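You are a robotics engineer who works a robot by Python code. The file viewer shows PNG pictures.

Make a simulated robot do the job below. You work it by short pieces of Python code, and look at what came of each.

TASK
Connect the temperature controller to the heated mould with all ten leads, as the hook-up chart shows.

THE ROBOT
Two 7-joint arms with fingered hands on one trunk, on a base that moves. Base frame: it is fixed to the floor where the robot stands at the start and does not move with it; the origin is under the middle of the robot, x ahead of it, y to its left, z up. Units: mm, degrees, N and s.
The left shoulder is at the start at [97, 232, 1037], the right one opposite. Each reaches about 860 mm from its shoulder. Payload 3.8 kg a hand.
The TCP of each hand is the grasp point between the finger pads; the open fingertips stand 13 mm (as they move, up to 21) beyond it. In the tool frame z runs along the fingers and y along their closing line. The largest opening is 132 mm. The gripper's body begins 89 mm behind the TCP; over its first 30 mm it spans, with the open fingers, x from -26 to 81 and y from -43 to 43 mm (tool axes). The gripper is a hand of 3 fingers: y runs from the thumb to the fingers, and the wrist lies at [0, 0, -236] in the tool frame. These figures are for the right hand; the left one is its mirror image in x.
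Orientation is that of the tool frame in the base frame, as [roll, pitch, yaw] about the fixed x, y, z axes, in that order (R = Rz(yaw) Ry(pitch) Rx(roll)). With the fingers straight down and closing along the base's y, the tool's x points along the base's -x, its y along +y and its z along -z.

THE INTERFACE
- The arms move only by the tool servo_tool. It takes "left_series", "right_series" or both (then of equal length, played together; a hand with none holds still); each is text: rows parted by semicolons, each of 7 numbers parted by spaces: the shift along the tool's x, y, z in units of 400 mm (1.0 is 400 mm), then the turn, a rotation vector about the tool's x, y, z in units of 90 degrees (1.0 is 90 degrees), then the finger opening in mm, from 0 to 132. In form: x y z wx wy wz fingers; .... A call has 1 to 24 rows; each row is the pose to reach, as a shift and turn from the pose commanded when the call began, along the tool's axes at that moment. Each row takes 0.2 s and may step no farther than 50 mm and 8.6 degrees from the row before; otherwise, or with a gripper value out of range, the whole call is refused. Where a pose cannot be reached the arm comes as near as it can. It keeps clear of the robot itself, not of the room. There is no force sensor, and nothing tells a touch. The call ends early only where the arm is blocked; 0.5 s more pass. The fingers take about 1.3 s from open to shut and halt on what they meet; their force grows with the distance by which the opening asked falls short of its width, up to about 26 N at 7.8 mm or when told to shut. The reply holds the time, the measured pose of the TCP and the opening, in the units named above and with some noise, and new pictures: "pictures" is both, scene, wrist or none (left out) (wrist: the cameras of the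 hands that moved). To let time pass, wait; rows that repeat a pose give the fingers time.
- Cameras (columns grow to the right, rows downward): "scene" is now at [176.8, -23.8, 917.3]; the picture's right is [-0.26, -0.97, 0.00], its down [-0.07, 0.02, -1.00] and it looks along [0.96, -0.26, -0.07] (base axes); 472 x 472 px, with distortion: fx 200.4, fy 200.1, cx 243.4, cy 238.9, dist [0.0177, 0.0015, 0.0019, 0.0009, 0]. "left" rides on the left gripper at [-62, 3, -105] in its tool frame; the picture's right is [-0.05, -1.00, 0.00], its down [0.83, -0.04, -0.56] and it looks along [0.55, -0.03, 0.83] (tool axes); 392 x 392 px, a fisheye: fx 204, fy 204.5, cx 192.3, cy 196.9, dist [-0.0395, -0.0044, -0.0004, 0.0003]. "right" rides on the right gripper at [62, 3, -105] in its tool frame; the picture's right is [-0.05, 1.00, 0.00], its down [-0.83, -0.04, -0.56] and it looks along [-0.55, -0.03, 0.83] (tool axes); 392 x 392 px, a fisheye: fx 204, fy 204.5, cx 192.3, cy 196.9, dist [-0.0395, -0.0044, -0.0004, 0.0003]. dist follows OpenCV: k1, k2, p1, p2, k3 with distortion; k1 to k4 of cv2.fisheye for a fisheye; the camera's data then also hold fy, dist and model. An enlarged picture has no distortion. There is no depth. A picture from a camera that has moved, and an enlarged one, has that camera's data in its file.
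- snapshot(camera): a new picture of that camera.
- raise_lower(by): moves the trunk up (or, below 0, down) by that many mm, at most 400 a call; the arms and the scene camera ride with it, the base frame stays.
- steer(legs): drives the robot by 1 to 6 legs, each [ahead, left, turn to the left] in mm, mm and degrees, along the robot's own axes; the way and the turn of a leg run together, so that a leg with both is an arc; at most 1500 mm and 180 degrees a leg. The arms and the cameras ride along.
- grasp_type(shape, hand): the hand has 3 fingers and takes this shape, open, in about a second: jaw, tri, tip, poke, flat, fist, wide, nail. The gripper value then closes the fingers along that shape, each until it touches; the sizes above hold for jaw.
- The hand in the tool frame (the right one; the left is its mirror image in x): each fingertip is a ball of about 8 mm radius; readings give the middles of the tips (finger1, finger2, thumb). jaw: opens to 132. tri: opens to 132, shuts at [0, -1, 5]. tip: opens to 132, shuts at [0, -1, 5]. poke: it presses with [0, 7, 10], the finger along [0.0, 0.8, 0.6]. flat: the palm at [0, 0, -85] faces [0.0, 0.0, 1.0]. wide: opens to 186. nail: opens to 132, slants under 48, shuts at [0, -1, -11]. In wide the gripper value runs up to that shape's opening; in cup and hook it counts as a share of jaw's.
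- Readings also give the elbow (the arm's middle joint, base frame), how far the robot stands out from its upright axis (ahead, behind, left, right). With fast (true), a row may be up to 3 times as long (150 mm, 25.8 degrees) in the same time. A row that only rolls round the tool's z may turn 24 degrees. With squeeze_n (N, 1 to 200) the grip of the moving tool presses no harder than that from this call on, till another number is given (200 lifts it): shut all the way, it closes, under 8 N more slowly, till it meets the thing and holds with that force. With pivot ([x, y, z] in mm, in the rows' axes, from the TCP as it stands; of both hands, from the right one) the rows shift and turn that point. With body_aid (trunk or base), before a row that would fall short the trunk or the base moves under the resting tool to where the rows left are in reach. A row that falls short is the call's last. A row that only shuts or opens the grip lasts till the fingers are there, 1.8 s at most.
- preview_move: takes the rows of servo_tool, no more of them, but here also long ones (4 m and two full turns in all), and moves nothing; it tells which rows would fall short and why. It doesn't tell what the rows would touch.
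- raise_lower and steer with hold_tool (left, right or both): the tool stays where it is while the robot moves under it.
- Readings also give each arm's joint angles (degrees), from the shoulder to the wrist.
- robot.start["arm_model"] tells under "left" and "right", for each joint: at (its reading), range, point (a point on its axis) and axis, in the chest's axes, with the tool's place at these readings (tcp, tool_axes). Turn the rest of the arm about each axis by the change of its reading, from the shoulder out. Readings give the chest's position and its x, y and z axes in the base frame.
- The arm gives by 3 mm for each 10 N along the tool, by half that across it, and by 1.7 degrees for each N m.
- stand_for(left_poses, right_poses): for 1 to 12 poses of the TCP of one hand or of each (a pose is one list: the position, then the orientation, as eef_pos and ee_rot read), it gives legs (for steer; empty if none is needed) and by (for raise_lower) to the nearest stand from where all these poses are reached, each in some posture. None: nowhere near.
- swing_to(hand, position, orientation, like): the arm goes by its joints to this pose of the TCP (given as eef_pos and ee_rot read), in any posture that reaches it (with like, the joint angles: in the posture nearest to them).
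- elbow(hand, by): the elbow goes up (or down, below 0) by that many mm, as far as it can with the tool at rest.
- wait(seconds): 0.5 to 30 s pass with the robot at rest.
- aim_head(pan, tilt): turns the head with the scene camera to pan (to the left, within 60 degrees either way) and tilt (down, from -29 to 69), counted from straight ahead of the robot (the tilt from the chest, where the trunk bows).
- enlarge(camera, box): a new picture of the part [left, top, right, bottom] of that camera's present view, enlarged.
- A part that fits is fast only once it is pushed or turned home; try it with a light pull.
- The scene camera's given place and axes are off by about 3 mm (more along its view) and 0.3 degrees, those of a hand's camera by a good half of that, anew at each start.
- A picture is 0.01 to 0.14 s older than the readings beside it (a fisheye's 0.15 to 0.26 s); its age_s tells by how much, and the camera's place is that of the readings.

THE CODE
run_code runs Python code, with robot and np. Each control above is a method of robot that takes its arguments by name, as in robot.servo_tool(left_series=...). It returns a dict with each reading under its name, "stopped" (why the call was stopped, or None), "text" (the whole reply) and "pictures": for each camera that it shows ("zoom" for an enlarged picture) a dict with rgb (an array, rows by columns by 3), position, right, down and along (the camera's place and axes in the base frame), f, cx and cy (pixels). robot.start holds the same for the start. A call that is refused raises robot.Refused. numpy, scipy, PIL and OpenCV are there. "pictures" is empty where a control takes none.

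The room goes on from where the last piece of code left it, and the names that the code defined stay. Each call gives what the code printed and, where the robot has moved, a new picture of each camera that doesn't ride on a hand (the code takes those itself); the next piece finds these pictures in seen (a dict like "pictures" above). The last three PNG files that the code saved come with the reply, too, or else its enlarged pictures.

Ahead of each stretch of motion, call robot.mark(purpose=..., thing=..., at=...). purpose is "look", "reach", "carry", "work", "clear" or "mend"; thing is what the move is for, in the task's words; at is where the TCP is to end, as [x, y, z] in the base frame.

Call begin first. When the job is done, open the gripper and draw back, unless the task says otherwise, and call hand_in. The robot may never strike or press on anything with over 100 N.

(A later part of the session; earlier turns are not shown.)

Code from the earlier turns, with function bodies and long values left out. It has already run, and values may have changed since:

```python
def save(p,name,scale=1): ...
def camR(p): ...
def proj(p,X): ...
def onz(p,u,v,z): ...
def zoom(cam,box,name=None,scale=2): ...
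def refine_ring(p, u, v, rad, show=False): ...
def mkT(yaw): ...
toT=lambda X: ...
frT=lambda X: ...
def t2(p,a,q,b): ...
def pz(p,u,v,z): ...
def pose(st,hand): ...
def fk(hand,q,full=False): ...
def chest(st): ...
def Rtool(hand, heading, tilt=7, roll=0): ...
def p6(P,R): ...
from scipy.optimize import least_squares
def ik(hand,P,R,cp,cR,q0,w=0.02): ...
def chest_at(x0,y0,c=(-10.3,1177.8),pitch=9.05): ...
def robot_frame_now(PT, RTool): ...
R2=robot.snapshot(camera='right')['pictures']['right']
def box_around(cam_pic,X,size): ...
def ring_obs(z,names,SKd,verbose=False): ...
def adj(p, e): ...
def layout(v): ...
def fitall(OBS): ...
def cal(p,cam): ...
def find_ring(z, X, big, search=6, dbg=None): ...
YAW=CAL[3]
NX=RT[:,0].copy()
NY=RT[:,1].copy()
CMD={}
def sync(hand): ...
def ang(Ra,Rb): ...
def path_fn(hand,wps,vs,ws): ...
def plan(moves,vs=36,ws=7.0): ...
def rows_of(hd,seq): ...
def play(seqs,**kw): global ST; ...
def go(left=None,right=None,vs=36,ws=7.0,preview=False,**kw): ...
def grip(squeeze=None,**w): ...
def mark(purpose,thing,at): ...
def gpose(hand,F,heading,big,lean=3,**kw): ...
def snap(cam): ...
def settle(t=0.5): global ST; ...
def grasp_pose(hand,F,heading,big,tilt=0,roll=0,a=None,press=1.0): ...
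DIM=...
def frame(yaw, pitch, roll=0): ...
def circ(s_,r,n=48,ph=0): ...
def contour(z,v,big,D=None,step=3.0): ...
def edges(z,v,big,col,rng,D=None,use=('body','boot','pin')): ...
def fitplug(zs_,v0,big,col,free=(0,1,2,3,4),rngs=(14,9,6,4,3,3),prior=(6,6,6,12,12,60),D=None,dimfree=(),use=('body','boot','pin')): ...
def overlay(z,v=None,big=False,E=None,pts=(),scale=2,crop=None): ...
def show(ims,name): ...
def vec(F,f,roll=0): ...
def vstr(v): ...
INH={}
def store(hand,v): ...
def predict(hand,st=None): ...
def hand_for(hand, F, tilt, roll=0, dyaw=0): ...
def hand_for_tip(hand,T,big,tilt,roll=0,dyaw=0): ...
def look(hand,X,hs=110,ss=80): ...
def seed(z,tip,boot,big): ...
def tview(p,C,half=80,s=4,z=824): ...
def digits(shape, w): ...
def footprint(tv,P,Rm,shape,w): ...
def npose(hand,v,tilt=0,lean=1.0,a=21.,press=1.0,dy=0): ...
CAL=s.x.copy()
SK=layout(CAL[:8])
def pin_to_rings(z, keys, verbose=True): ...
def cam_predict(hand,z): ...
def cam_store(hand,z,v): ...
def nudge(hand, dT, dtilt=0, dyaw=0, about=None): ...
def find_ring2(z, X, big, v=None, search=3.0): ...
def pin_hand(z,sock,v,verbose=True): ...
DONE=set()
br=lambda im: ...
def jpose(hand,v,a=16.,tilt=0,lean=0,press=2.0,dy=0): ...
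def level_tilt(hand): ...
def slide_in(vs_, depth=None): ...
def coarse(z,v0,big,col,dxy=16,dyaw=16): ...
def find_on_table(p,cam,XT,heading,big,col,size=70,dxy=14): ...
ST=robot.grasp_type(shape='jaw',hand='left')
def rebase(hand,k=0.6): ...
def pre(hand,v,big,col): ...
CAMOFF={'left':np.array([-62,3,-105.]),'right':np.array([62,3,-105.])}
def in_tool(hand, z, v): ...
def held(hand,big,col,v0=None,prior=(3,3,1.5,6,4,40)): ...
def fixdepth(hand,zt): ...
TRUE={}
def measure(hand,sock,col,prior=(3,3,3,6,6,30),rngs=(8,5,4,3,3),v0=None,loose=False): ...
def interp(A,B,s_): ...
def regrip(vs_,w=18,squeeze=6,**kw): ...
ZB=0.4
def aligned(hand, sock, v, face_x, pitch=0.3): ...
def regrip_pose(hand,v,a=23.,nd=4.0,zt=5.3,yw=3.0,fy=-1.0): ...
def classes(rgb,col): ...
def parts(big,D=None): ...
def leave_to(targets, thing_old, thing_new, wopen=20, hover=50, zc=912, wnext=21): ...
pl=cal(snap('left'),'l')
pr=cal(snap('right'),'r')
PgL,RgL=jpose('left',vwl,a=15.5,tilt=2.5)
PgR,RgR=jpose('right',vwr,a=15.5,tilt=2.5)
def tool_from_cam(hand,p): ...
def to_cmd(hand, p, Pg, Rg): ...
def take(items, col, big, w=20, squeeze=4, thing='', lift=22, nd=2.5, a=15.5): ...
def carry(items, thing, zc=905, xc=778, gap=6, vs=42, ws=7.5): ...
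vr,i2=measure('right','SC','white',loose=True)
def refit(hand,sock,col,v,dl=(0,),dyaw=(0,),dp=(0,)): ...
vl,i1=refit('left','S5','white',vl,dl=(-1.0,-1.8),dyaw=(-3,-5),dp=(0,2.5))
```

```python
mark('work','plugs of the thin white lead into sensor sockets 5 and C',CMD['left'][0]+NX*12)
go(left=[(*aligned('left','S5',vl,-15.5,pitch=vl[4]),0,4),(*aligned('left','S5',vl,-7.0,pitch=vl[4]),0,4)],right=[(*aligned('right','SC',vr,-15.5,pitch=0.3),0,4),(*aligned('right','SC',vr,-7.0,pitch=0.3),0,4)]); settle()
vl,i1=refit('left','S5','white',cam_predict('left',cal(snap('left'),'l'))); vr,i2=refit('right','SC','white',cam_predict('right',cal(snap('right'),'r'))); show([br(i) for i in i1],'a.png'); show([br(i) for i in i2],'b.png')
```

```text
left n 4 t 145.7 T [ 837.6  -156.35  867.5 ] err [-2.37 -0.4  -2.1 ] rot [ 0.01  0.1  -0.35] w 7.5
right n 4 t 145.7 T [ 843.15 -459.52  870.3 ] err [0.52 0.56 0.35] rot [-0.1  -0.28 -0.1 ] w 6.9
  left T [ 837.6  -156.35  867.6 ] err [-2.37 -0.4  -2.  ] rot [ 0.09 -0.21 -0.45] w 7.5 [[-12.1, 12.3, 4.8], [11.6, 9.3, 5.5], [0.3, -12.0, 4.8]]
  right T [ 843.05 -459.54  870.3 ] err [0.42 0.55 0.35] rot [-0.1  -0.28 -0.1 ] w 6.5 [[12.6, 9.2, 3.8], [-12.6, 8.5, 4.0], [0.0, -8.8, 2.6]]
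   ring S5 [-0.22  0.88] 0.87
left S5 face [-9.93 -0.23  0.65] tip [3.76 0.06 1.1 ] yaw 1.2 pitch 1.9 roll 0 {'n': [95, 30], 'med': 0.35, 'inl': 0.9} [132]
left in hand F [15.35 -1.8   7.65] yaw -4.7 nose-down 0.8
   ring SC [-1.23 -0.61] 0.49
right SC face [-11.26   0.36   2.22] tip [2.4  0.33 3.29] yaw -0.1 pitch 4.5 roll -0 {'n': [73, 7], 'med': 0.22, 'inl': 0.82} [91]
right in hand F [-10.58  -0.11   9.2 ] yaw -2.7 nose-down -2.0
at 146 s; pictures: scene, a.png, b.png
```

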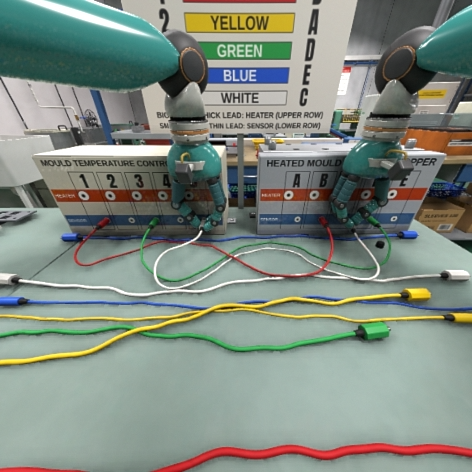

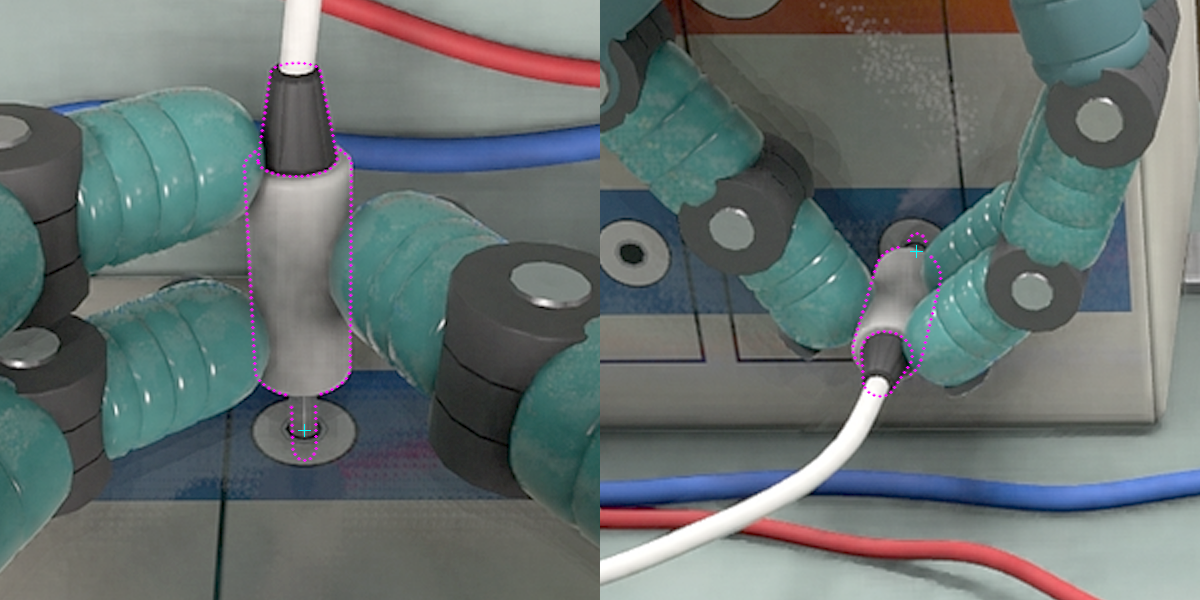

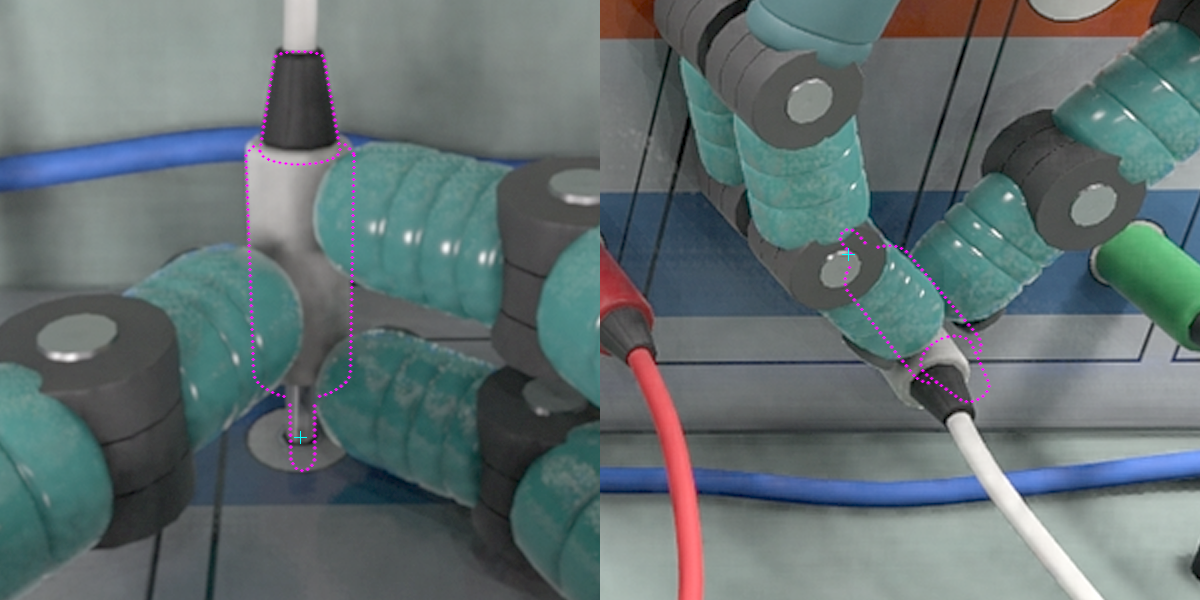

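```python
v0=np.r_[SK['SC']+frT([-10.3,0.0,-2.2]),YAW,12,0]
vr,i2=refit('right','SC','white',v0,dl=(0,),dyaw=(-2,1),dp=(-2,0,3)); show([br(i) for i in i2],'b.png')
```

```text
ring SC [-1.23 -0.56] 0.62
right SC face [-10.07  -0.18  -2.82] tip [ 3.56 -0.37 -1.46] yaw -0.8 pitch 5.7 roll 0 {'n': [98, 50], 'med': 0.31, 'inl': 0.83} [152, 151, 147, 137, 136, 130]
right in hand F [-11.49  -0.69  14.3 ] yaw -3.4 nose-down -3.2
at 146 s; pictures: b.png
```

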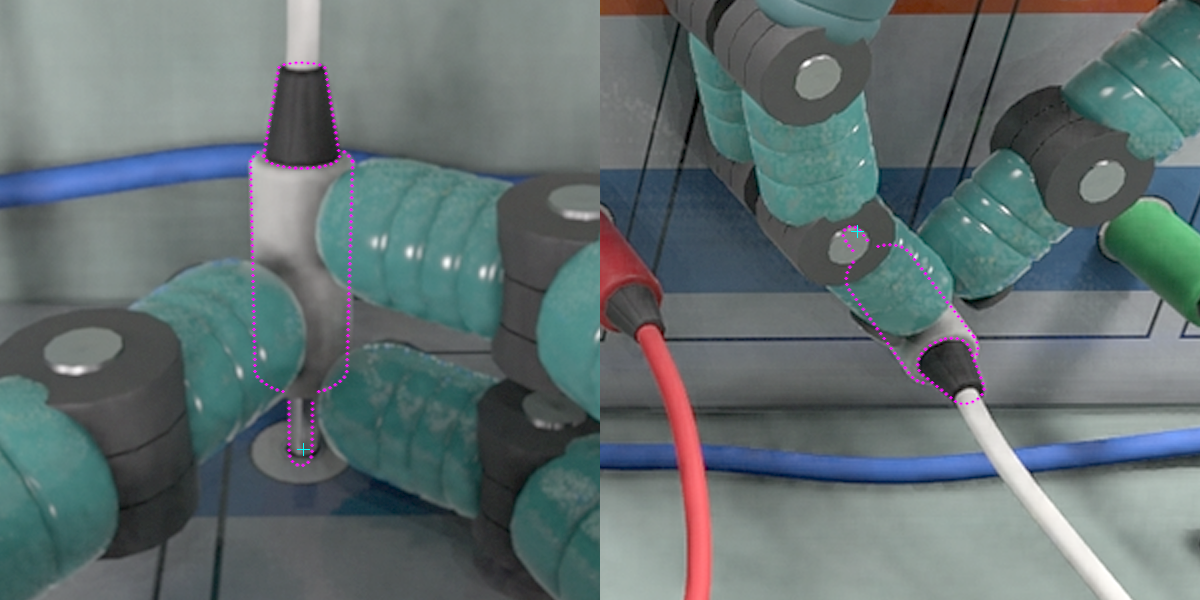

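```python
def fitplug(zs_,v0,big,col,free=(0,1,2,3,4),rngs=(14,9,6,4,3,3),prior=(6,6,6,12,12,60),D=None,dimfree=(),use=('body','boot','pin'),hole=None):
    v=np.array(v0,float); v0=v.copy(); D=dict(D or DIM[big]); free=list(free)+([5] if big and 5 not in free else [])
    for rng in rngs:
        E=[edges(z,v,big,col,rng,D,use) for z in zs_]; nres=[0]
        def f(x):
            vv=v.copy(); vv[free]=x[:len(free)]; DD=dict(D)
            for k_,val in zip(dimfree,x[len(free):]): DD[k_]=val
            Rp=frame(*vv[3:6]); pt=parts(big,DD); r_=[np.zeros(0)]
            for z,Ez in zip(zs_,E):
                for nm,e,nr,ia,ib,fr in Ez:
                    uv=proj(z,vv[:3]+pt[nm]@Rp.T); q=uv[ia]*(1-fr[:,None])+uv[ib]*fr[:,None]
                    r_.append(((q-e)*nr).sum(1)*(0.7 if nm=='boot' else 1))
            nres[0]=sum(map(len,r_))
            r_.append(((vv-v0)/np.array(prior))[free]*2)
            if hole is not None:
                Hh=hole+NX*1.8; t=np.dot(Hh-vv[:3],NX)/np.dot(Rp[:,0],NX); d=toT(vv[:3]+Rp[:,0]*t-Hh)[1:]-[0,0.2]
                r_.append(np.tile(d/0.6,12))
            return np.concatenate(r_)
        s_=least_squares(f,np.r_[v[free],[D[k_] for k_ in dimfree]],loss='cauchy',f_scale=max(0.7,rng/4),max_nfev=15)
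        v[free]=s_.x[:len(free)]
        for k_,val in zip(dimfree,s_.x[len(free):]): D[k_]=val
    rr=s_.fun[:max(nres[0],1)]
    info=dict(n=[sum(len(e[1]) for e in Ez) for Ez in E],med=round(float(np.median(np.abs(rr))),2),inl=round(float(np.mean(np.abs(rr)<1.2)),2))
    if dimfree: info['D']={k_:round(float(D[k_]),2) for k_ in dimfree}
    return v,info,E
def refit(hand,sock,col,v=None,dl=(0,),dyaw=(0,),dp=(0,),dx=(0,),inhole=False,rngs=(8,5,4,3,2.5)):
    big=sock[0]=='H'; ph=cal(snap(hand),hand)
    rel=v is None
    if rel: v=cam_predict(hand,ph)
    X=v[:3]-frame(*v[3:6])[:,0]*9
    zh=cal(zoom(hand,box_around(ph,X,130)),hand); ps=cal(snap('scene'),'s'); zs_=cal(zoom('scene',box_around(ps,X+[0,0,(0 if big else 12)],80)),'s')
    v1=v if rel else fitplug([zh],v,big,col,prior=(3,3,0.7,5,1,30),rngs=(16,8,4),use=('body','boot'))[0]
    zh,sh=pin_hand(zh,sock,v1)
    if rel: v=v+np.r_[sh,0,0,0]
    zs_,_=pin_to_rings(zs_,[k for k in SK if k not in DONE and k!=sock],verbose=False); res=[]
    for a in dl:
        for b in dyaw:
            for c in dp:
                for d in dx:
                    v0=v+np.r_[NY*a+NX*d,b,c,0]
                    if inhole: v0[:3]=SK[sock]+NX*1.8+[0,0,0.2]-frame(*v0[3:6])[:,0]*(1.8-toT(v0[:3]-SK[sock])[0])
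                    vv,info,E=fitplug([zh,zs_],v0,big,col,prior=(3,3,3,6,6,30),rngs=rngs,use=('body','boot','pin') if (not big and not inhole) else ('body','boot'),hole=SK[sock] if inhole else None)
                    res.append((sum(info['n'])*info['inl']/(0.5+info['med']),vv,info))
    res.sort(key=lambda t:-t[0]); _,v,info=res[0]; cam_store(hand,zh,v)
    f=frame(*v[3:6])[:,0]; tip=v[:3]+f*DIM[big]['pl']
    print(hand,sock,'face',toT(v[:3]-SK[sock]),'tip',toT(tip-SK[sock]),'yaw %.1f pitch %.1f roll %.0f'%(v[3]-YAW,v[4],v[5]),info,[round(t[0]) for t in res[:5]])
    in_tool(hand,zh,v); Rm=pose(ST,hand)[1]; TRUE[hand]=(v[:3]-Rm@INH[hand][0],Rm)
    return v,[overlay(zh,v,big,pts=[SK[sock]],crop=500),overlay(zs_,v,big,pts=[SK[sock]],crop=500)]
vr,i2=refit('right','SC','white',vr,dp=(0,3,6),inhole=True); vl,i1=refit('left','S5','white',vl,inhole=True)
def around(vs_,w=18,**kw):
    seqs={}
    for hd,v in vs_.items():
        B=regrip_pose(hd,v,**kw); A=CMD[hd]; print(hd,'shift',toT(B[0]-A[0]),'turn',round(ang(A[1],B[1]),1))
        seqs[hd]=[(*A,w),(*interp(A,B,0.5),w),(*B,w)]
    play(seqs); settle()
def guess_open(sock,v,pitch):
    w=v.copy(); w[4]=pitch; w[:3]=SK[sock]+NX*1.8+[0,0,0.2]-frame(*w[3:6])[:,0]*(1.8-toT(v[:3]-SK[sock])[0]); return w
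vl=guess_open('S5',vl,4.0); vr=guess_open('SC',vr,7.0)
mark('work','plugs of the thin white lead, taken farther back for pressing',CMD['right'][0]+frT([-10,0,-9]))
around({'left':vl,'right':vr})
vl,i1=refit('left','S5','white',vl,dp=(-3,0,3),inhole=True); vr,i2=refit('right','SC','white',vr,dp=(-3,0,3),inhole=True); show([br(i) for i in i1+i2],'a.png')
```

```text
ring SC [-1.23 -0.56] 0.61
right SC face [-10.14  -0.01  -1.48] tip [ 3.42 -0.12  0.45] yaw -0.5 pitch 8.1 roll 0 {'n': [79, 41], 'med': 0.29, 'inl': 0.93} [141, 140, 140]
right in hand F [-11.49  -0.52  12.96] yaw -3.0 nose-down -5.6
   ring S5 [-0.19  0.91] 0.93
left S5 face [-9.74 -0.1   0.12] tip [3.95 0.22 0.42] yaw 1.3 pitch 1.2 roll 0 {'n': [68, 27], 'med': 0.19, 'inl': 0.95} [131]
left in hand F [15.49 -1.91  8.2 ] yaw -4.9 nose-down 1.4
  planned in-hand axis [ 1.   -0.05  0.07]
left shift [-7.78  0.46 -4.55] turn 5.6
  planned in-hand axis [-1.   -0.05  0.07]
right shift [-11.77   0.06  -9.83] turn 8.5
left n 3 t 147.9 T [ 832.76 -155.4   864.4 ] err [ 0.57  0.09 -0.65] rot [-0.06 -0.2  -0.13] w 16.6
right n 3 t 147.9 T [ 831.75 -461.08  860.9 ] err [ 0.89 -1.05  0.79] rot [ 0.01 -0.28 -0.23] w 18.6
  left T [ 832.77 -155.5   864.5 ] err [ 0.59 -0.01 -0.55] rot [-0.06 -0.2  -0.13] w 16.6 [[-11.6, 15.4, 5.5], [12.2, 17.4, 4.9], [-0.5, -17.8, 4.2]]
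  right T [ 831.68 -461.29  860.8 ] err [ 0.83 -1.27  0.69] rot [ 0.11 -0.17 -0.22] w 18.6 [[11.6, 16.6, 5.2], [-12.1, 17.0, 4.6], [1.0, -17.3, 3.9]]
   ring S5 [ 0.48 -0.22] 0.8
left S5 face [-10.02   0.69  -0.45] tip [3.61 0.09 0.87] yaw -2.5 pitch 5.6 roll 0 {'n': [99, 53], 'med': 0.41, 'inl': 0.88} [147, 141, 140]
left in hand F [21.05 -2.4   7.94] yaw 1.2 nose-down 2.4
   ring SC [-0.83 -0.49] 0.78
right SC face [-10.08  -0.1   -1.16] tip [3.5  0.05 0.63] yaw 0.6 pitch 7.5 roll 0 {'n': [91, 47], 'med': 0.35, 'inl': 0.96} [156, 152, 151]
right in hand F [-23.92  -0.02   6.47] yaw -1.8 nose-down 3.4
at 148 s; pictures: scene, a.png
```

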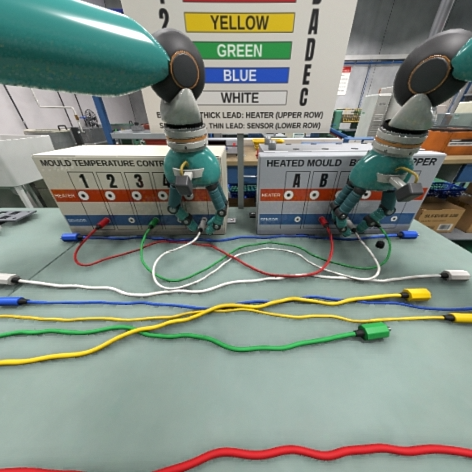

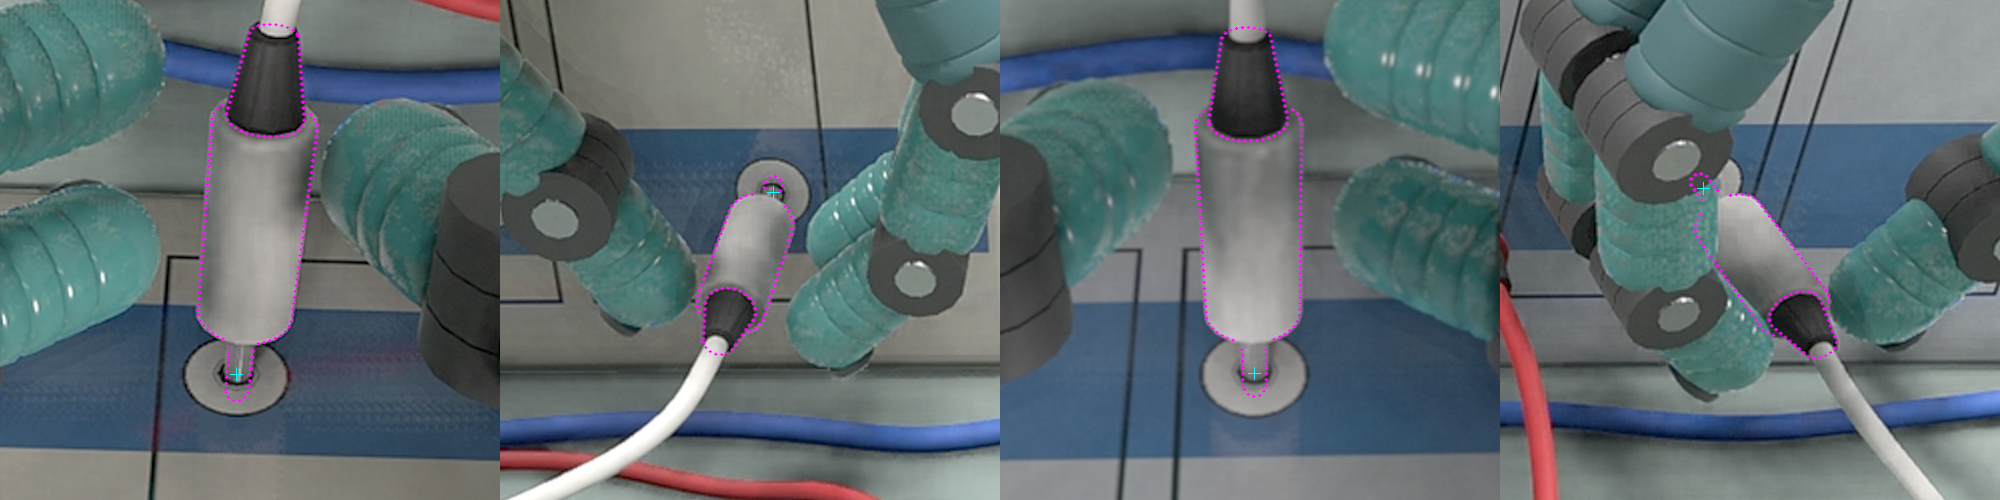

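```python
def close_on(vs_,w=18,squeeze=8,**kw):
    seqs={}
    for hd,v in vs_.items():
        B=regrip_pose(hd,v,**kw); A=CMD[hd]; print(hd,'trim',toT(B[0]-A[0]),'turn',round(ang(A[1],B[1]),1))
        Pt,Rt=TRUE[hd]; TRUE[hd]=(Pt+B[0]-A[0],B[1]@A[1].T@Rt)
        seqs[hd]=[(*B,w),(*B,0)]
    play(seqs,squeeze_n=squeeze)
close_on({'left':vl,'right':vr})
go(left=[(*aligned('left','S5',vl,-9.5),0,4),(*aligned('left','S5',vl,-5.5),0,3)],right=[(*aligned('right','SC',vr,-9.5),0,4),(*aligned('right','SC',vr,-5.5),0,3)],ws=5); settle()
def on_axis(sock,x): return np.r_[SK[sock]+NX*x,YAW,0.5,0]
vl,i1=refit('left','S5','white',on_axis('S5',-7),dx=(-1.5,0,1.5),inhole=True); vr,i2=refit('right','SC','white',on_axis('SC',-7),dx=(-1.5,0,1.5),inhole=True); show([br(i) for i in i1+i2],'a.png')
```

```text
planned in-hand axis [ 1.   -0.05  0.07]
left trim [-1.81  3.16 -1.96] turn 4.4
  planned in-hand axis [-1.   -0.05  0.07]
right trim [0.76 0.51 0.34] turn 1.4
left n 2 t 149.8 T [ 830.34 -151.06  863.4 ] err [-0.03  1.27  0.3 ] rot [-0.16 -0.03  0.14] w 4.0
right n 2 t 149.8 T [ 831.84 -459.33  860.3 ] err [ 0.22  0.18 -0.15] rot [ 0.21 -0.15 -0.34] w 9.1
left n 3 t 150.9 T [ 833.62 -153.41  866.2 ] err [-1.62  0.66  0.08] rot [-0.08  0.21 -0.09] w 4.0
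right n 3 t 150.9 T [ 835.58 -458.66  864.9 ] err [-1.07  0.5  -0.11] rot [ 0.29  0.05 -0.09] w 8.5
  left T [ 832.84 -153.05  865.1 ] err [-2.4   1.02 -1.02] rot [-0.08  0.11 -0.09] w 4.0 [[-11.9, 11.2, 6.1], [11.7, 11.0, 5.0], [-0.1, -11.0, 4.8]]
  right T [ 835.77 -458.62  864.9 ] err [-0.88  0.53 -0.11] rot [ 0.3  -0.05 -0.09] w 8.5 [[12.3, 7.3, 4.3], [-12.5, 9.7, 5.2], [0.8, -15.0, 2.9]]
   ring S5 [-0.42 -0.68] 0.72
left S5 face [-7.34 -0.01 -0.07] tip [6.36 0.11 0.39] yaw 0.5 pitch 1.9 roll 0 {'n': [70, 22], 'med': 0.22, 'inl': 0.8} [102, 98, 96]
left in hand F [23.57 -0.28  6.03] yaw -3.5 nose-down 2.1
   ring SC [-1.95 -0.22] 0.68
right SC face [-6.82 -0.24  0.49] tip [6.88 0.05 0.56] yaw 1.2 pitch 0.3 roll 0 {'n': [66, 25], 'med': 0.35, 'inl': 0.95} [102, 98, 94]
right in hand F [-21.85  -2.7    5.76] yaw -1.9 nose-down 3.9
at 151 s; pictures: scene, a.png
```

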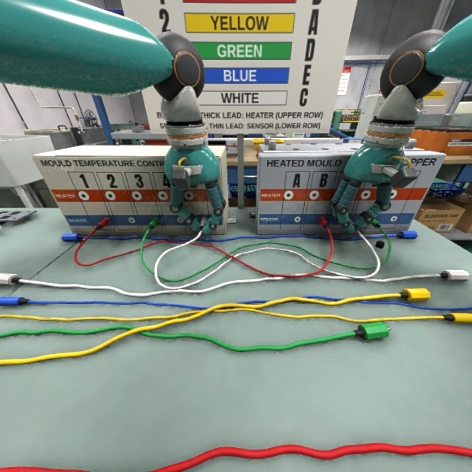

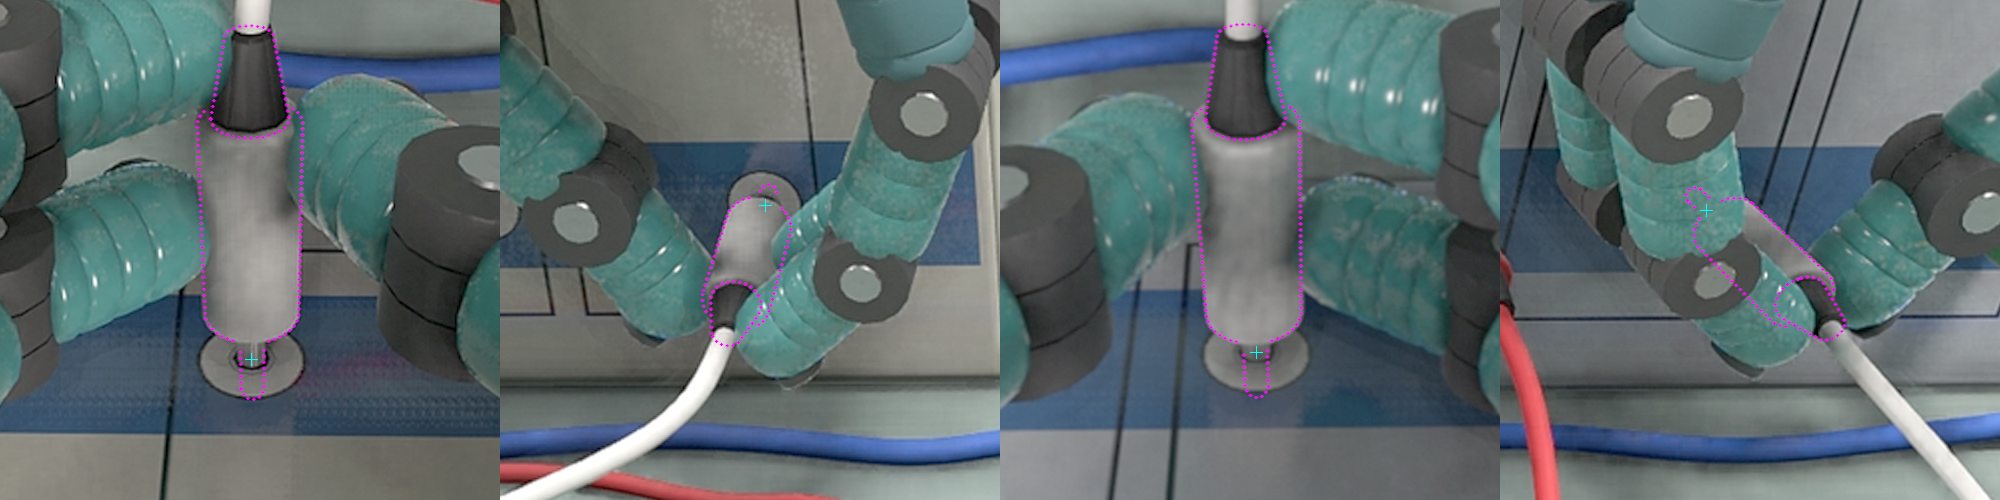

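```python
def press(items,over=7.0,at=-5.5):
    # items: hand -> extra (dy,dz)
    mv={hd:[(*nudge(hd,[-at,e[0],e[1]+0.3]),0,2.6),(*nudge(hd,[-at+over,e[0],e[1]+0.9]),0,2.6)] for hd,e in items.items()}
    go(**mv,squeeze_n=200); settle()
mark('work','plugs of the thin white lead pressed home',CMD['left'][0]+NX*7)
press({'left':(0,0.6),'right':(0.3,0)})
vl,i1=refit('left','S5','white',on_axis('S5',-1),dx=(-3,-1,1),inhole=True); vr,i2=refit('right','SC','white',on_axis('SC',-1),dx=(-3,-1,1),inhole=True)
def closeups(items,name='a.png',size=60):
    ims=[]
    for hd,sock in items.items():
        p=cal(snap(hd),hd); ims.append(br(overlay(zoom(hd,box_around(p,SK[sock]-NX*6,size if sock[0]=='S' else size+20)),scale=1.4)))
    show(ims,name)
closeups({'left':'S5','right':'SC'})
```

```text
left n 5 t 152.7 T [ 840.71 -153.86  866.3 ] err [-7.02  0.21 -1.32] rot [-0.06  0.51 -0.29] w 4.0
right n 5 t 152.7 T [ 842.98 -459.14  866.3 ] err [-6.17 -0.29  0.39] rot [ 0.28  0.35 -0.19] w 8.4
  left T [ 840.71 -153.86  866.3 ] err [-7.02  0.21 -1.32] rot [-0.06  0.51 -0.29] w 4.0 [[-12.0, 10.9, 5.5], [11.7, 11.0, 5.0], [-0.5, -9.6, 4.4]]
  right T [ 843.08 -459.13  866.4 ] err [-6.07 -0.27  0.49] rot [ 0.28  0.35 -0.19] w 8.4 [[11.4, 7.2, 3.5], [-11.2, 8.4, 5.6], [0.3, -14.7, 2.1]]
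   ring S5 [0.23 0.37] 0.56
left S5 face [-1.09  0.02  0.54] tip [12.6   0.22  0.23] yaw 0.8 pitch -1.3 roll 0 {'n': [53, 16], 'med': 0.2, 'inl': 0.94} [93, 87, 56]
left in hand F [22.4  -0.15  7.08] yaw -4.0 nose-down 4.9
   ring SC [-0.33 -0.28] 0.28
right SC face [-0.86 -0.04  0.87] tip [12.83  0.01  0.4 ] yaw 0.2 pitch -2.0 roll 0 {'n': [59, 20], 'med': 0.34, 'inl': 0.95} [89, 84, 83]
right in hand F [-21.41  -2.85   6.49] yaw -2.8 nose-down 5.7
at 153 s; pictures: scene, a.png
```

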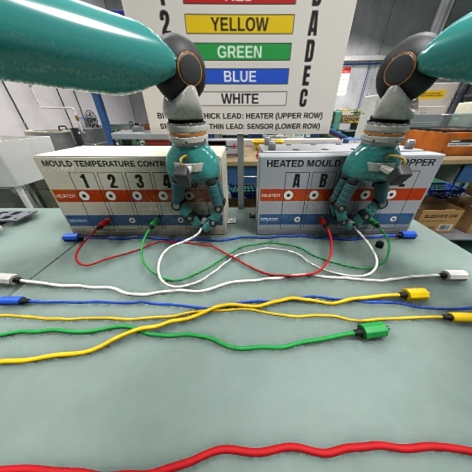

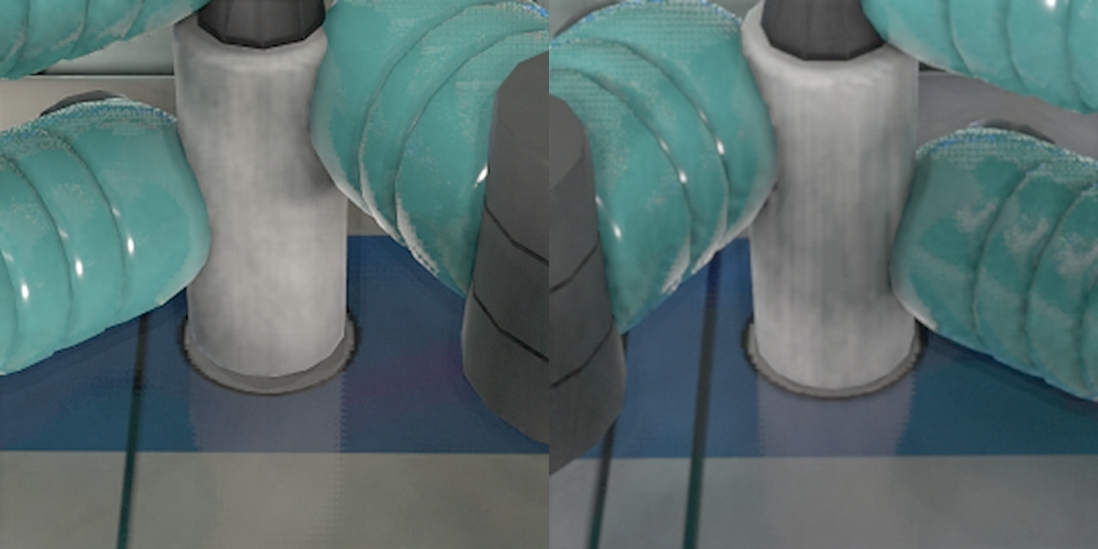

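```python
def pull(items,back,thing):
    mark('work',thing+', light pull',CMD[items[0]][0]-NX*back)
    go(**{hd:[(*nudge(hd,[-back,0,-0.7]),0,3.2)] for hd in items},squeeze_n=3); settle()
go(left=[(*nudge('left',[2.3,0,0]),0,2.3)],right=[(*nudge('right',[2.0,0,0]),0,2.3)])
pull(['left','right'],10.5,'plugs of the thin white lead')
closeups({'left':'S5','right':'SC'})
ps=cal(snap('scene'),'s'); save(ps,'b.png',2)
```

```text
left n 1 t 153.8 T [ 841.9  -153.13  866.4 ] err [-8.13  0.94 -1.22] rot [-0.06  0.51 -0.29] w 4.0
right n 1 t 153.8 T [ 845.18 -460.07  865.4 ] err [-5.97 -1.21 -0.51] rot [ 0.28  0.35 -0.09] w 8.4
left n 4 t 155.1 T [ 840.89 -152.6   865.6 ] err [ 1.36  1.47 -1.32] rot [-0.19 -0.08 -0.1 ] w 2.4
right n 4 t 155.1 T [ 842.12 -458.89  865.9 ] err [ 1.47 -0.04  0.69] rot [ 0.21 -0.25 -0.19] w 7.7
  left T [ 840.89 -152.6   865.4 ] err [ 1.36  1.47 -1.52] rot [-0.19 -0.08 -0.1 ] w 2.7 [[-11.6, 10.6, 6.2], [11.7, 13.1, 6.1], [0.0, -11.3, 4.5]]
  right T [ 841.93 -458.93  865.6 ] err [ 1.28 -0.07  0.39] rot [ 0.21 -0.25 -0.19] w 8.1 [[12.4, 7.4, 4.7], [-12.3, 9.5, 6.4], [-0.1, -16.0, 3.3]]
at 156 s; pictures: scene, a.png, b.png
```

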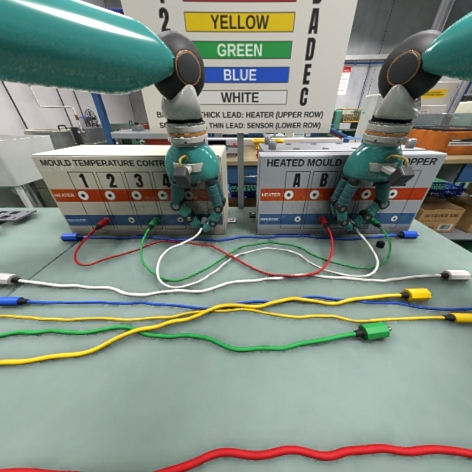

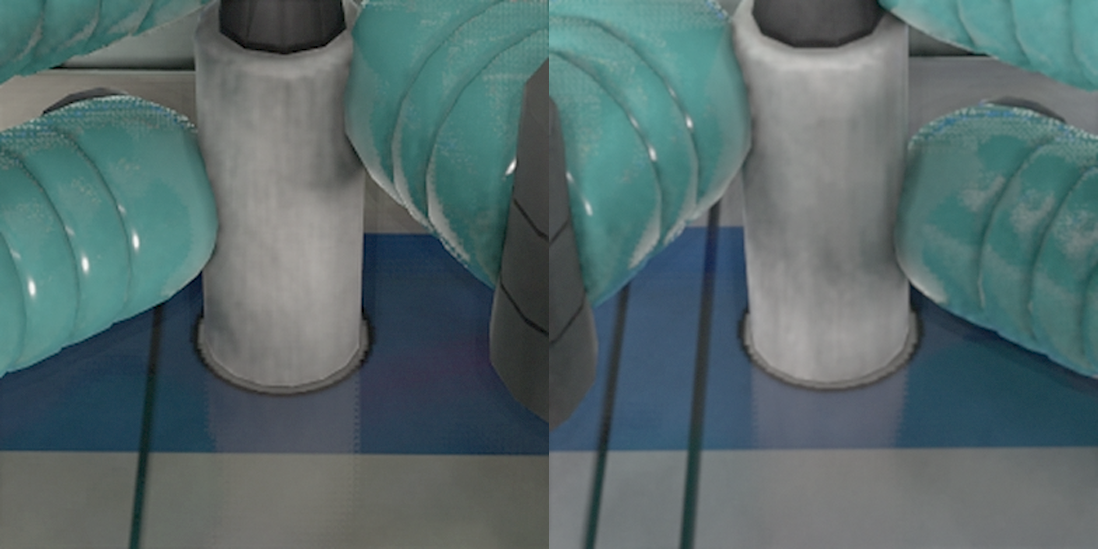

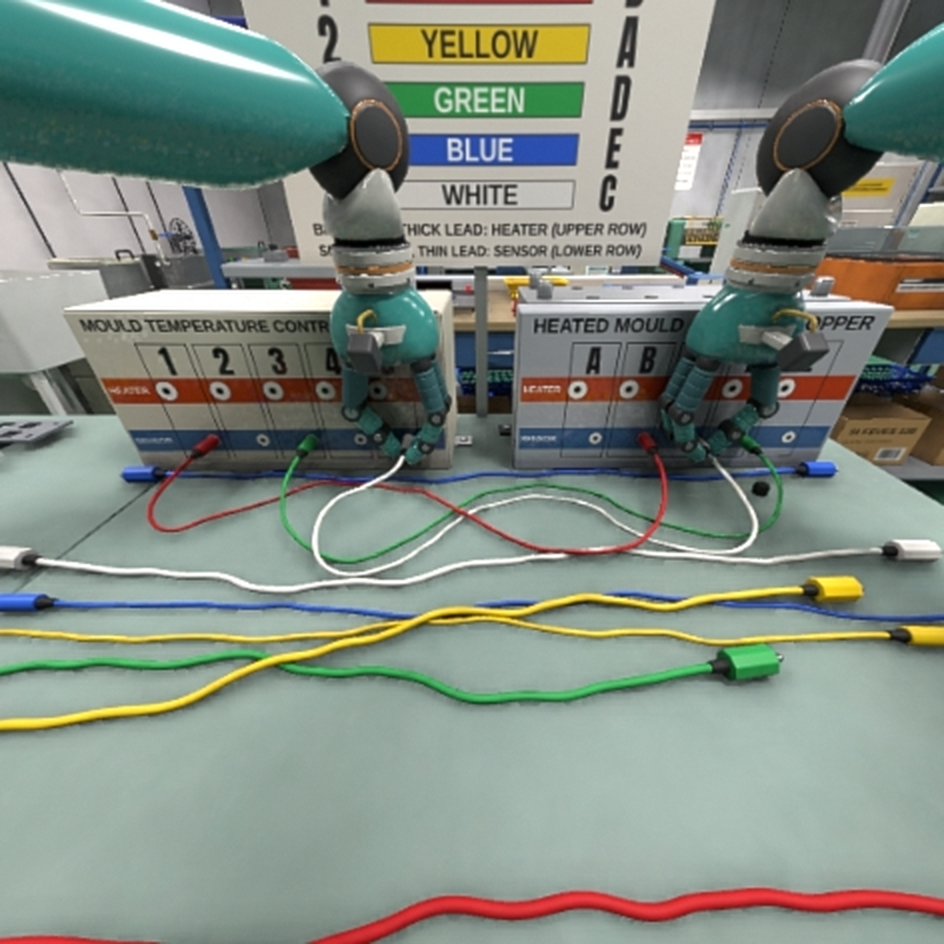

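```python
DONE|={'S5','SC'}
vbl,z1=find_on_table(ps,'scene',(679,107),90,False,'blue',70,12)
vbr,z2=find_on_table(cal(R2,'r'),'right',(664,-654),-90,False,'blue') if False else (np.r_[frT([662,-652,825.8]),YAW-96,0,0],None)
print(toT(onz(cal(R2,'r'),383/2.5,643/2.5,826)))
PgL,RgL=jpose('left',np.r_[frT([679,105,825.8]),YAW+90,0,0] if abs(toT(vbl[:3])[0]-679)>12 else vbl,a=15.5,tilt=1.5); PgR,RgR=jpose('right',vbr,a=15.5,tilt=1.5)
print(toT(PgL),toT(PgR))
```

```text
blue F [678.88 107.92 825.8 ] yaw 88.3 pitch 0.0 roll 0 {'n': [121], 'med': 0.28, 'inl': 0.86} 1.65
[ 661.65 -627.89  826.  ]
[678.41  92.22 832.81] [ 663.64 -636.38  832.81]
at 156 s; pictures: 553_zoom.png
```

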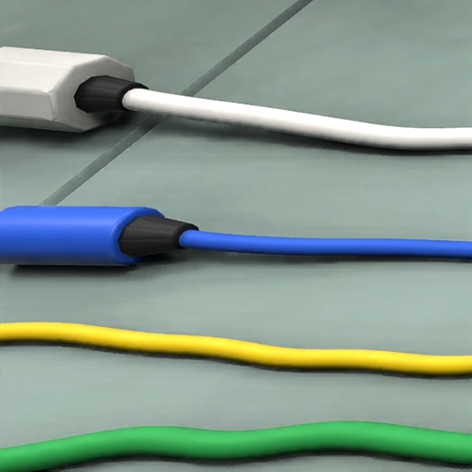

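```python
vbr=np.r_[frT([661.5,-642,825.8]),YAW-92,0,0]; PgR,RgR=jpose('right',vbr,a=15.5,tilt=1.5)
def hover_fit(vs_,big,col,dxy=10,w=20,**kw):
    out={}; ims=[]; tv=[]
    for hd,v in vs_.items():
        p=cal(snap(hd),hd); v2,z=find_on_table(p,hd,toT(v[:3]),v[3]-YAW,big,col,130,dxy); G=jpose(hd,v2,**kw)
        out[hd]=(p,G,v2); ims.append(overlay(z,v2,big,crop=500)); tv.append(footprint(tview(p,G[0],62.5,4,826),*G,'jaw',w))
    show(ims+tv,'a.png'); return out
leave_to({'left':(PgL,RgL),'right':(PgR,RgR)},'plugs of the thin white lead','plugs of the thin blue lead',hover=40); settle()
H=hover_fit({'left':vbl,'right':vbr},False,'blue',a=15.5,tilt=1.5,press=3.0)
```

```text
left n 1 t 156.8 T [ 838.83 -154.7   867.1 ] err [-0.7  -0.64  0.18] rot [-0.19 -0.08 -0.1 ] w 19.7
right n 1 t 156.8 T [ 842.34 -458.95  865.7 ] err [ 1.69 -0.1   0.49] rot [ 0.3  -0.05 -0.09] w 20.4
left n 22 t 161.6 T [679.09  93.59 873.2 ] err [0.68 1.37 0.39] rot [-0.   -0.1  -0.22] w 19.7
right n 22 t 161.6 T [ 663.66 -627.11  872.1 ] err [ 1.61 -0.81 -0.71] rot [-0.    0.   -0.03] w 21.2
  left T [679.19  93.61 873.2 ] err [0.78 1.39 0.39] rot [-0.   -0.1  -0.22] w 19.7 [[-11.5, 17.6, 4.4], [12.6, 17.6, 5.1], [-0.1, -19.0, 3.8]]
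  right T [ 663.82 -626.88  872.2 ] err [ 1.77 -0.58 -0.61] rot [-0.    0.    0.07] w 21.2 [[12.3, 17.8, 5.0], [-11.5, 17.5, 4.6], [0.3, -19.6, 4.0]]
blue F [679.42 106.08 825.8 ] yaw 89.0 pitch 0.0 roll 0 {'n': [130], 'med': 0.51, 'inl': 0.85} 1.7
blue F [ 663.07 -641.67  825.8 ] yaw -91.5 pitch 0.0 roll 0 {'n': [132], 'med': 0.17, 'inl': 0.85} 1.7
at 162 s; pictures: scene, a.png
```

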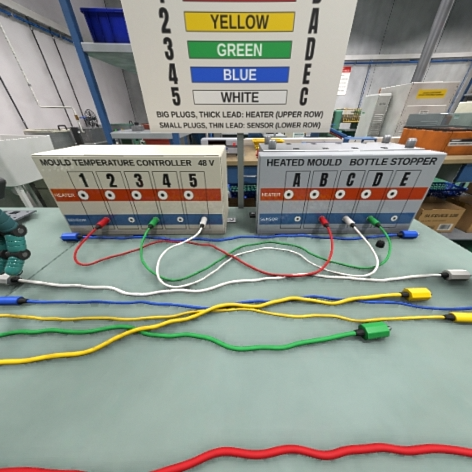

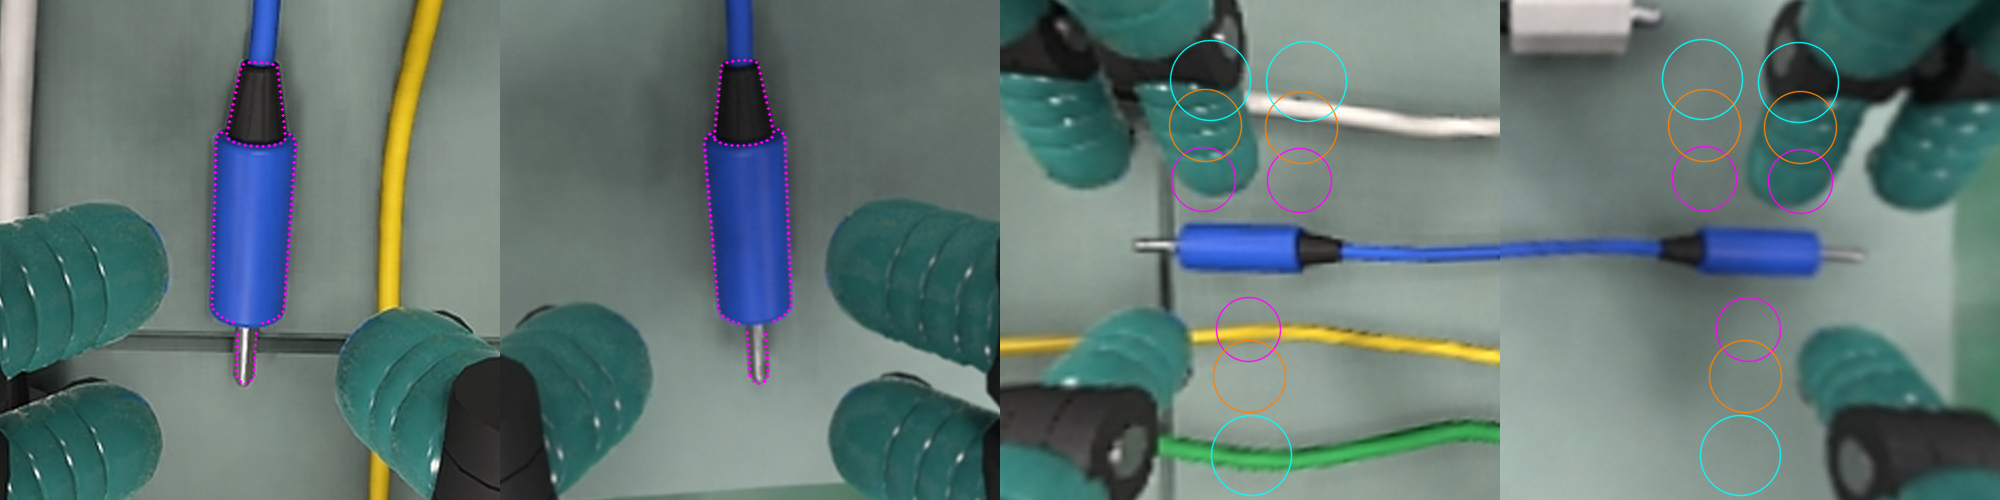

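```python
def take(items,col,big,w=20,squeeze=4,thing='',lift=22,nd=1.5,a=15.5,ztab=None):
    mv={}; W=w if isinstance(w,dict) else {hd:w for hd in items}
    for hd,it in items.items():
        p,(Pg,Rg)=it[:2]; Pc,Rc=to_cmd(hd,p,Pg,Rg); mv[hd]=[(Pc+[0,0,17],Rc,W[hd],13),(Pc,Rc,W[hd],8)]
    go(**mv); grip(squeeze=squeeze,**{hd:0 for hd in items}); robot.wait(seconds=0.5)
    mark('carry',thing,CMD[next(iter(items))][0]+[0,0,lift])
    go(**{hd:[(*nudge(hd,[0,0,lift]),0,8)] for hd in items}); ims=[]; out={}
    zt=(ztab if ztab is not None else (5.7 if big else 8.2))+a*np.sin(np.radians(nd))
    for hd in items:
        sg=1 if hd=='left' else -1; p=cal(snap(hd),hd); T=tool_from_cam(hd,p); Rm=pose(ST,hd)[1]
        v0=vec(T+Rm@[sg*a,0,zt],Rm@[sg*np.cos(np.radians(nd)),0,np.sin(np.radians(nd))])
        v,im=held(hd,big,col,v0,prior=(4,4,0.3,8,0.5,20)); fixdepth(hd,zt); ims.append(im)
        print('   tips',ST[hd+'_fingertips'])
    show(ims,'a.png')
H['left']=(H['left'][0],jpose('left',H['left'][2],a=15.5,tilt=1.5,press=3.0,dy=-1.6))
take(H,'blue',False,w={'left':16,'right':20},thing='plugs of the thin blue lead')
```

```text
left n 5 t 163.5 T [679.44  91.11 833.3 ] err [0.01 1.1  1.87] rot [ 0.1  -0.   -0.22] w 16.0
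right n 5 t 163.5 T [ 664.4  -623.93  834.8 ] err [1.3  1.18 2.6 ] rot [ 0.09 -0.3  -0.42] w 21.2
left n 1 t 164.2 T [679.21  90.16 834.5 ] err [-0.22  0.14  3.07] rot [ 0.1  -0.   -0.32] w 6.0
right n 1 t 164.2 T [ 663.86 -623.72  834.7 ] err [0.76 1.38 2.5 ] rot [ 0.09 -0.2  -0.43] w 10.7
left n 3 t 165.8 T [679.85  91.09 852.7 ] err [ 0.42  1.07 -0.73] rot [-0.    0.   -0.22] w 8.2
right n 3 t 165.8 T [ 664.49 -624.42  855.6 ] err [1.39 0.69 1.4 ] rot [ 0.1  -0.1  -0.23] w 10.0
left in hand F [14.15 -1.1   6.03] yaw -1.6 nose-down 1.5
    {'n': [117], 'med': 0.21, 'inl': 0.86}
   tips [[-12.5, 11.6, 5.5], [11.4, 11.7, 5.4], [-0.2, -12.6, 3.7]]
right in hand F [-17.18  -1.     7.85] yaw -3.0 nose-down 0.4
    {'n': [108], 'med': 0.2, 'inl': 0.98}
   tips [[11.9, 12.4, 5.1], [-12.0, 10.7, 4.9], [-0.7, -12.7, 4.1]]
at 166 s; pictures: scene, a.png
```

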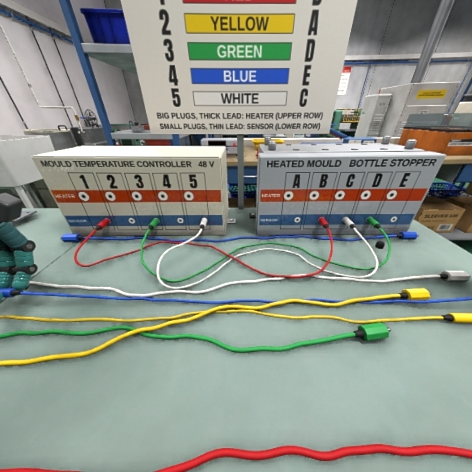

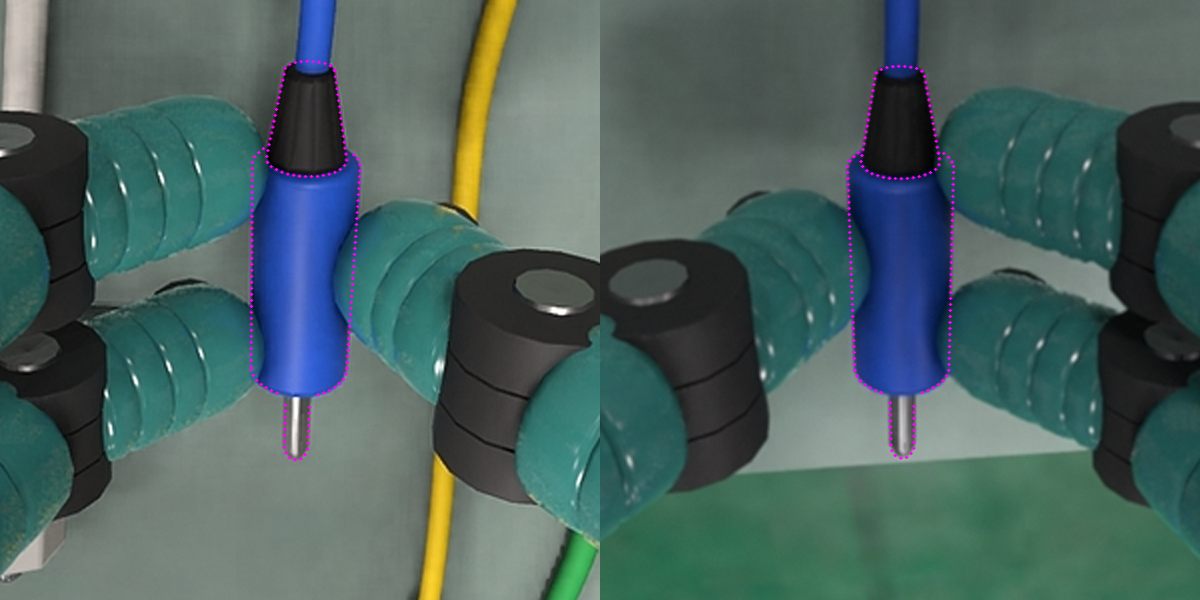

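```python
carry({'left':('S4',1.5),'right':('SE',1.0)},'plugs of the thin blue lead',xc=770)
vl,i1=refit('left','S4','blue',dp=(0,2)); vr,i2=refit('right','SE','blue',dp=(0,2)); show([br(i) for i in i1+i2],'a.png')
```

```text
left n 18 t 170.3 T [ 827.79 -102.74  868.  ] err [-1.36  0.67 -0.73] rot [-0.1   0.   -0.19] w 7.7
right n 18 t 170.3 T [ 827.02 -563.97  865.8 ] err [-0.52  0.91 -2.9 ] rot [-0.01  0.2  -0.15] w 10.1
  left T [ 827.57 -102.68  868.1 ] err [-1.58  0.74 -0.63] rot [-0.1  -0.1  -0.19] w 7.7 [[-12.8, 10.7, 5.7], [11.4, 11.7, 5.4], [-0.2, -12.6, 3.7]]
  right T [ 826.74 -564.12  865.8 ] err [-0.79  0.76 -2.9 ] rot [-0.01  0.1  -0.25] w 10.1 [[11.9, 12.4, 5.1], [-12.0, 10.7, 4.9], [0.3, -12.9, 2.8]]
   ring S4 [-0.86 -0.38] 1.0
left S4 face [-20.68   0.14  -0.07] tip [-6.99 -0.17  0.35] yaw -1.3 pitch 1.8 roll -0 {'n': [115, 34], 'med': 0.48, 'inl': 0.83} [126, 125]
left in hand F [15.17 -1.18  8.04] yaw -0.5 nose-down -0.2
   ring SE [-1.41  1.02] 1.0
right SE face [-20.81  -0.39  -0.68] tip [-7.12 -0.77 -0.27] yaw -1.6 pitch 1.7 roll -0 {'n': [111, 14], 'med': 0.26, 'inl': 0.83} [137, 129]
right in hand F [-17.94  -1.43   8.1 ] yaw -4.3 nose-down -0.8
at 171 s; pictures: scene, a.png
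```

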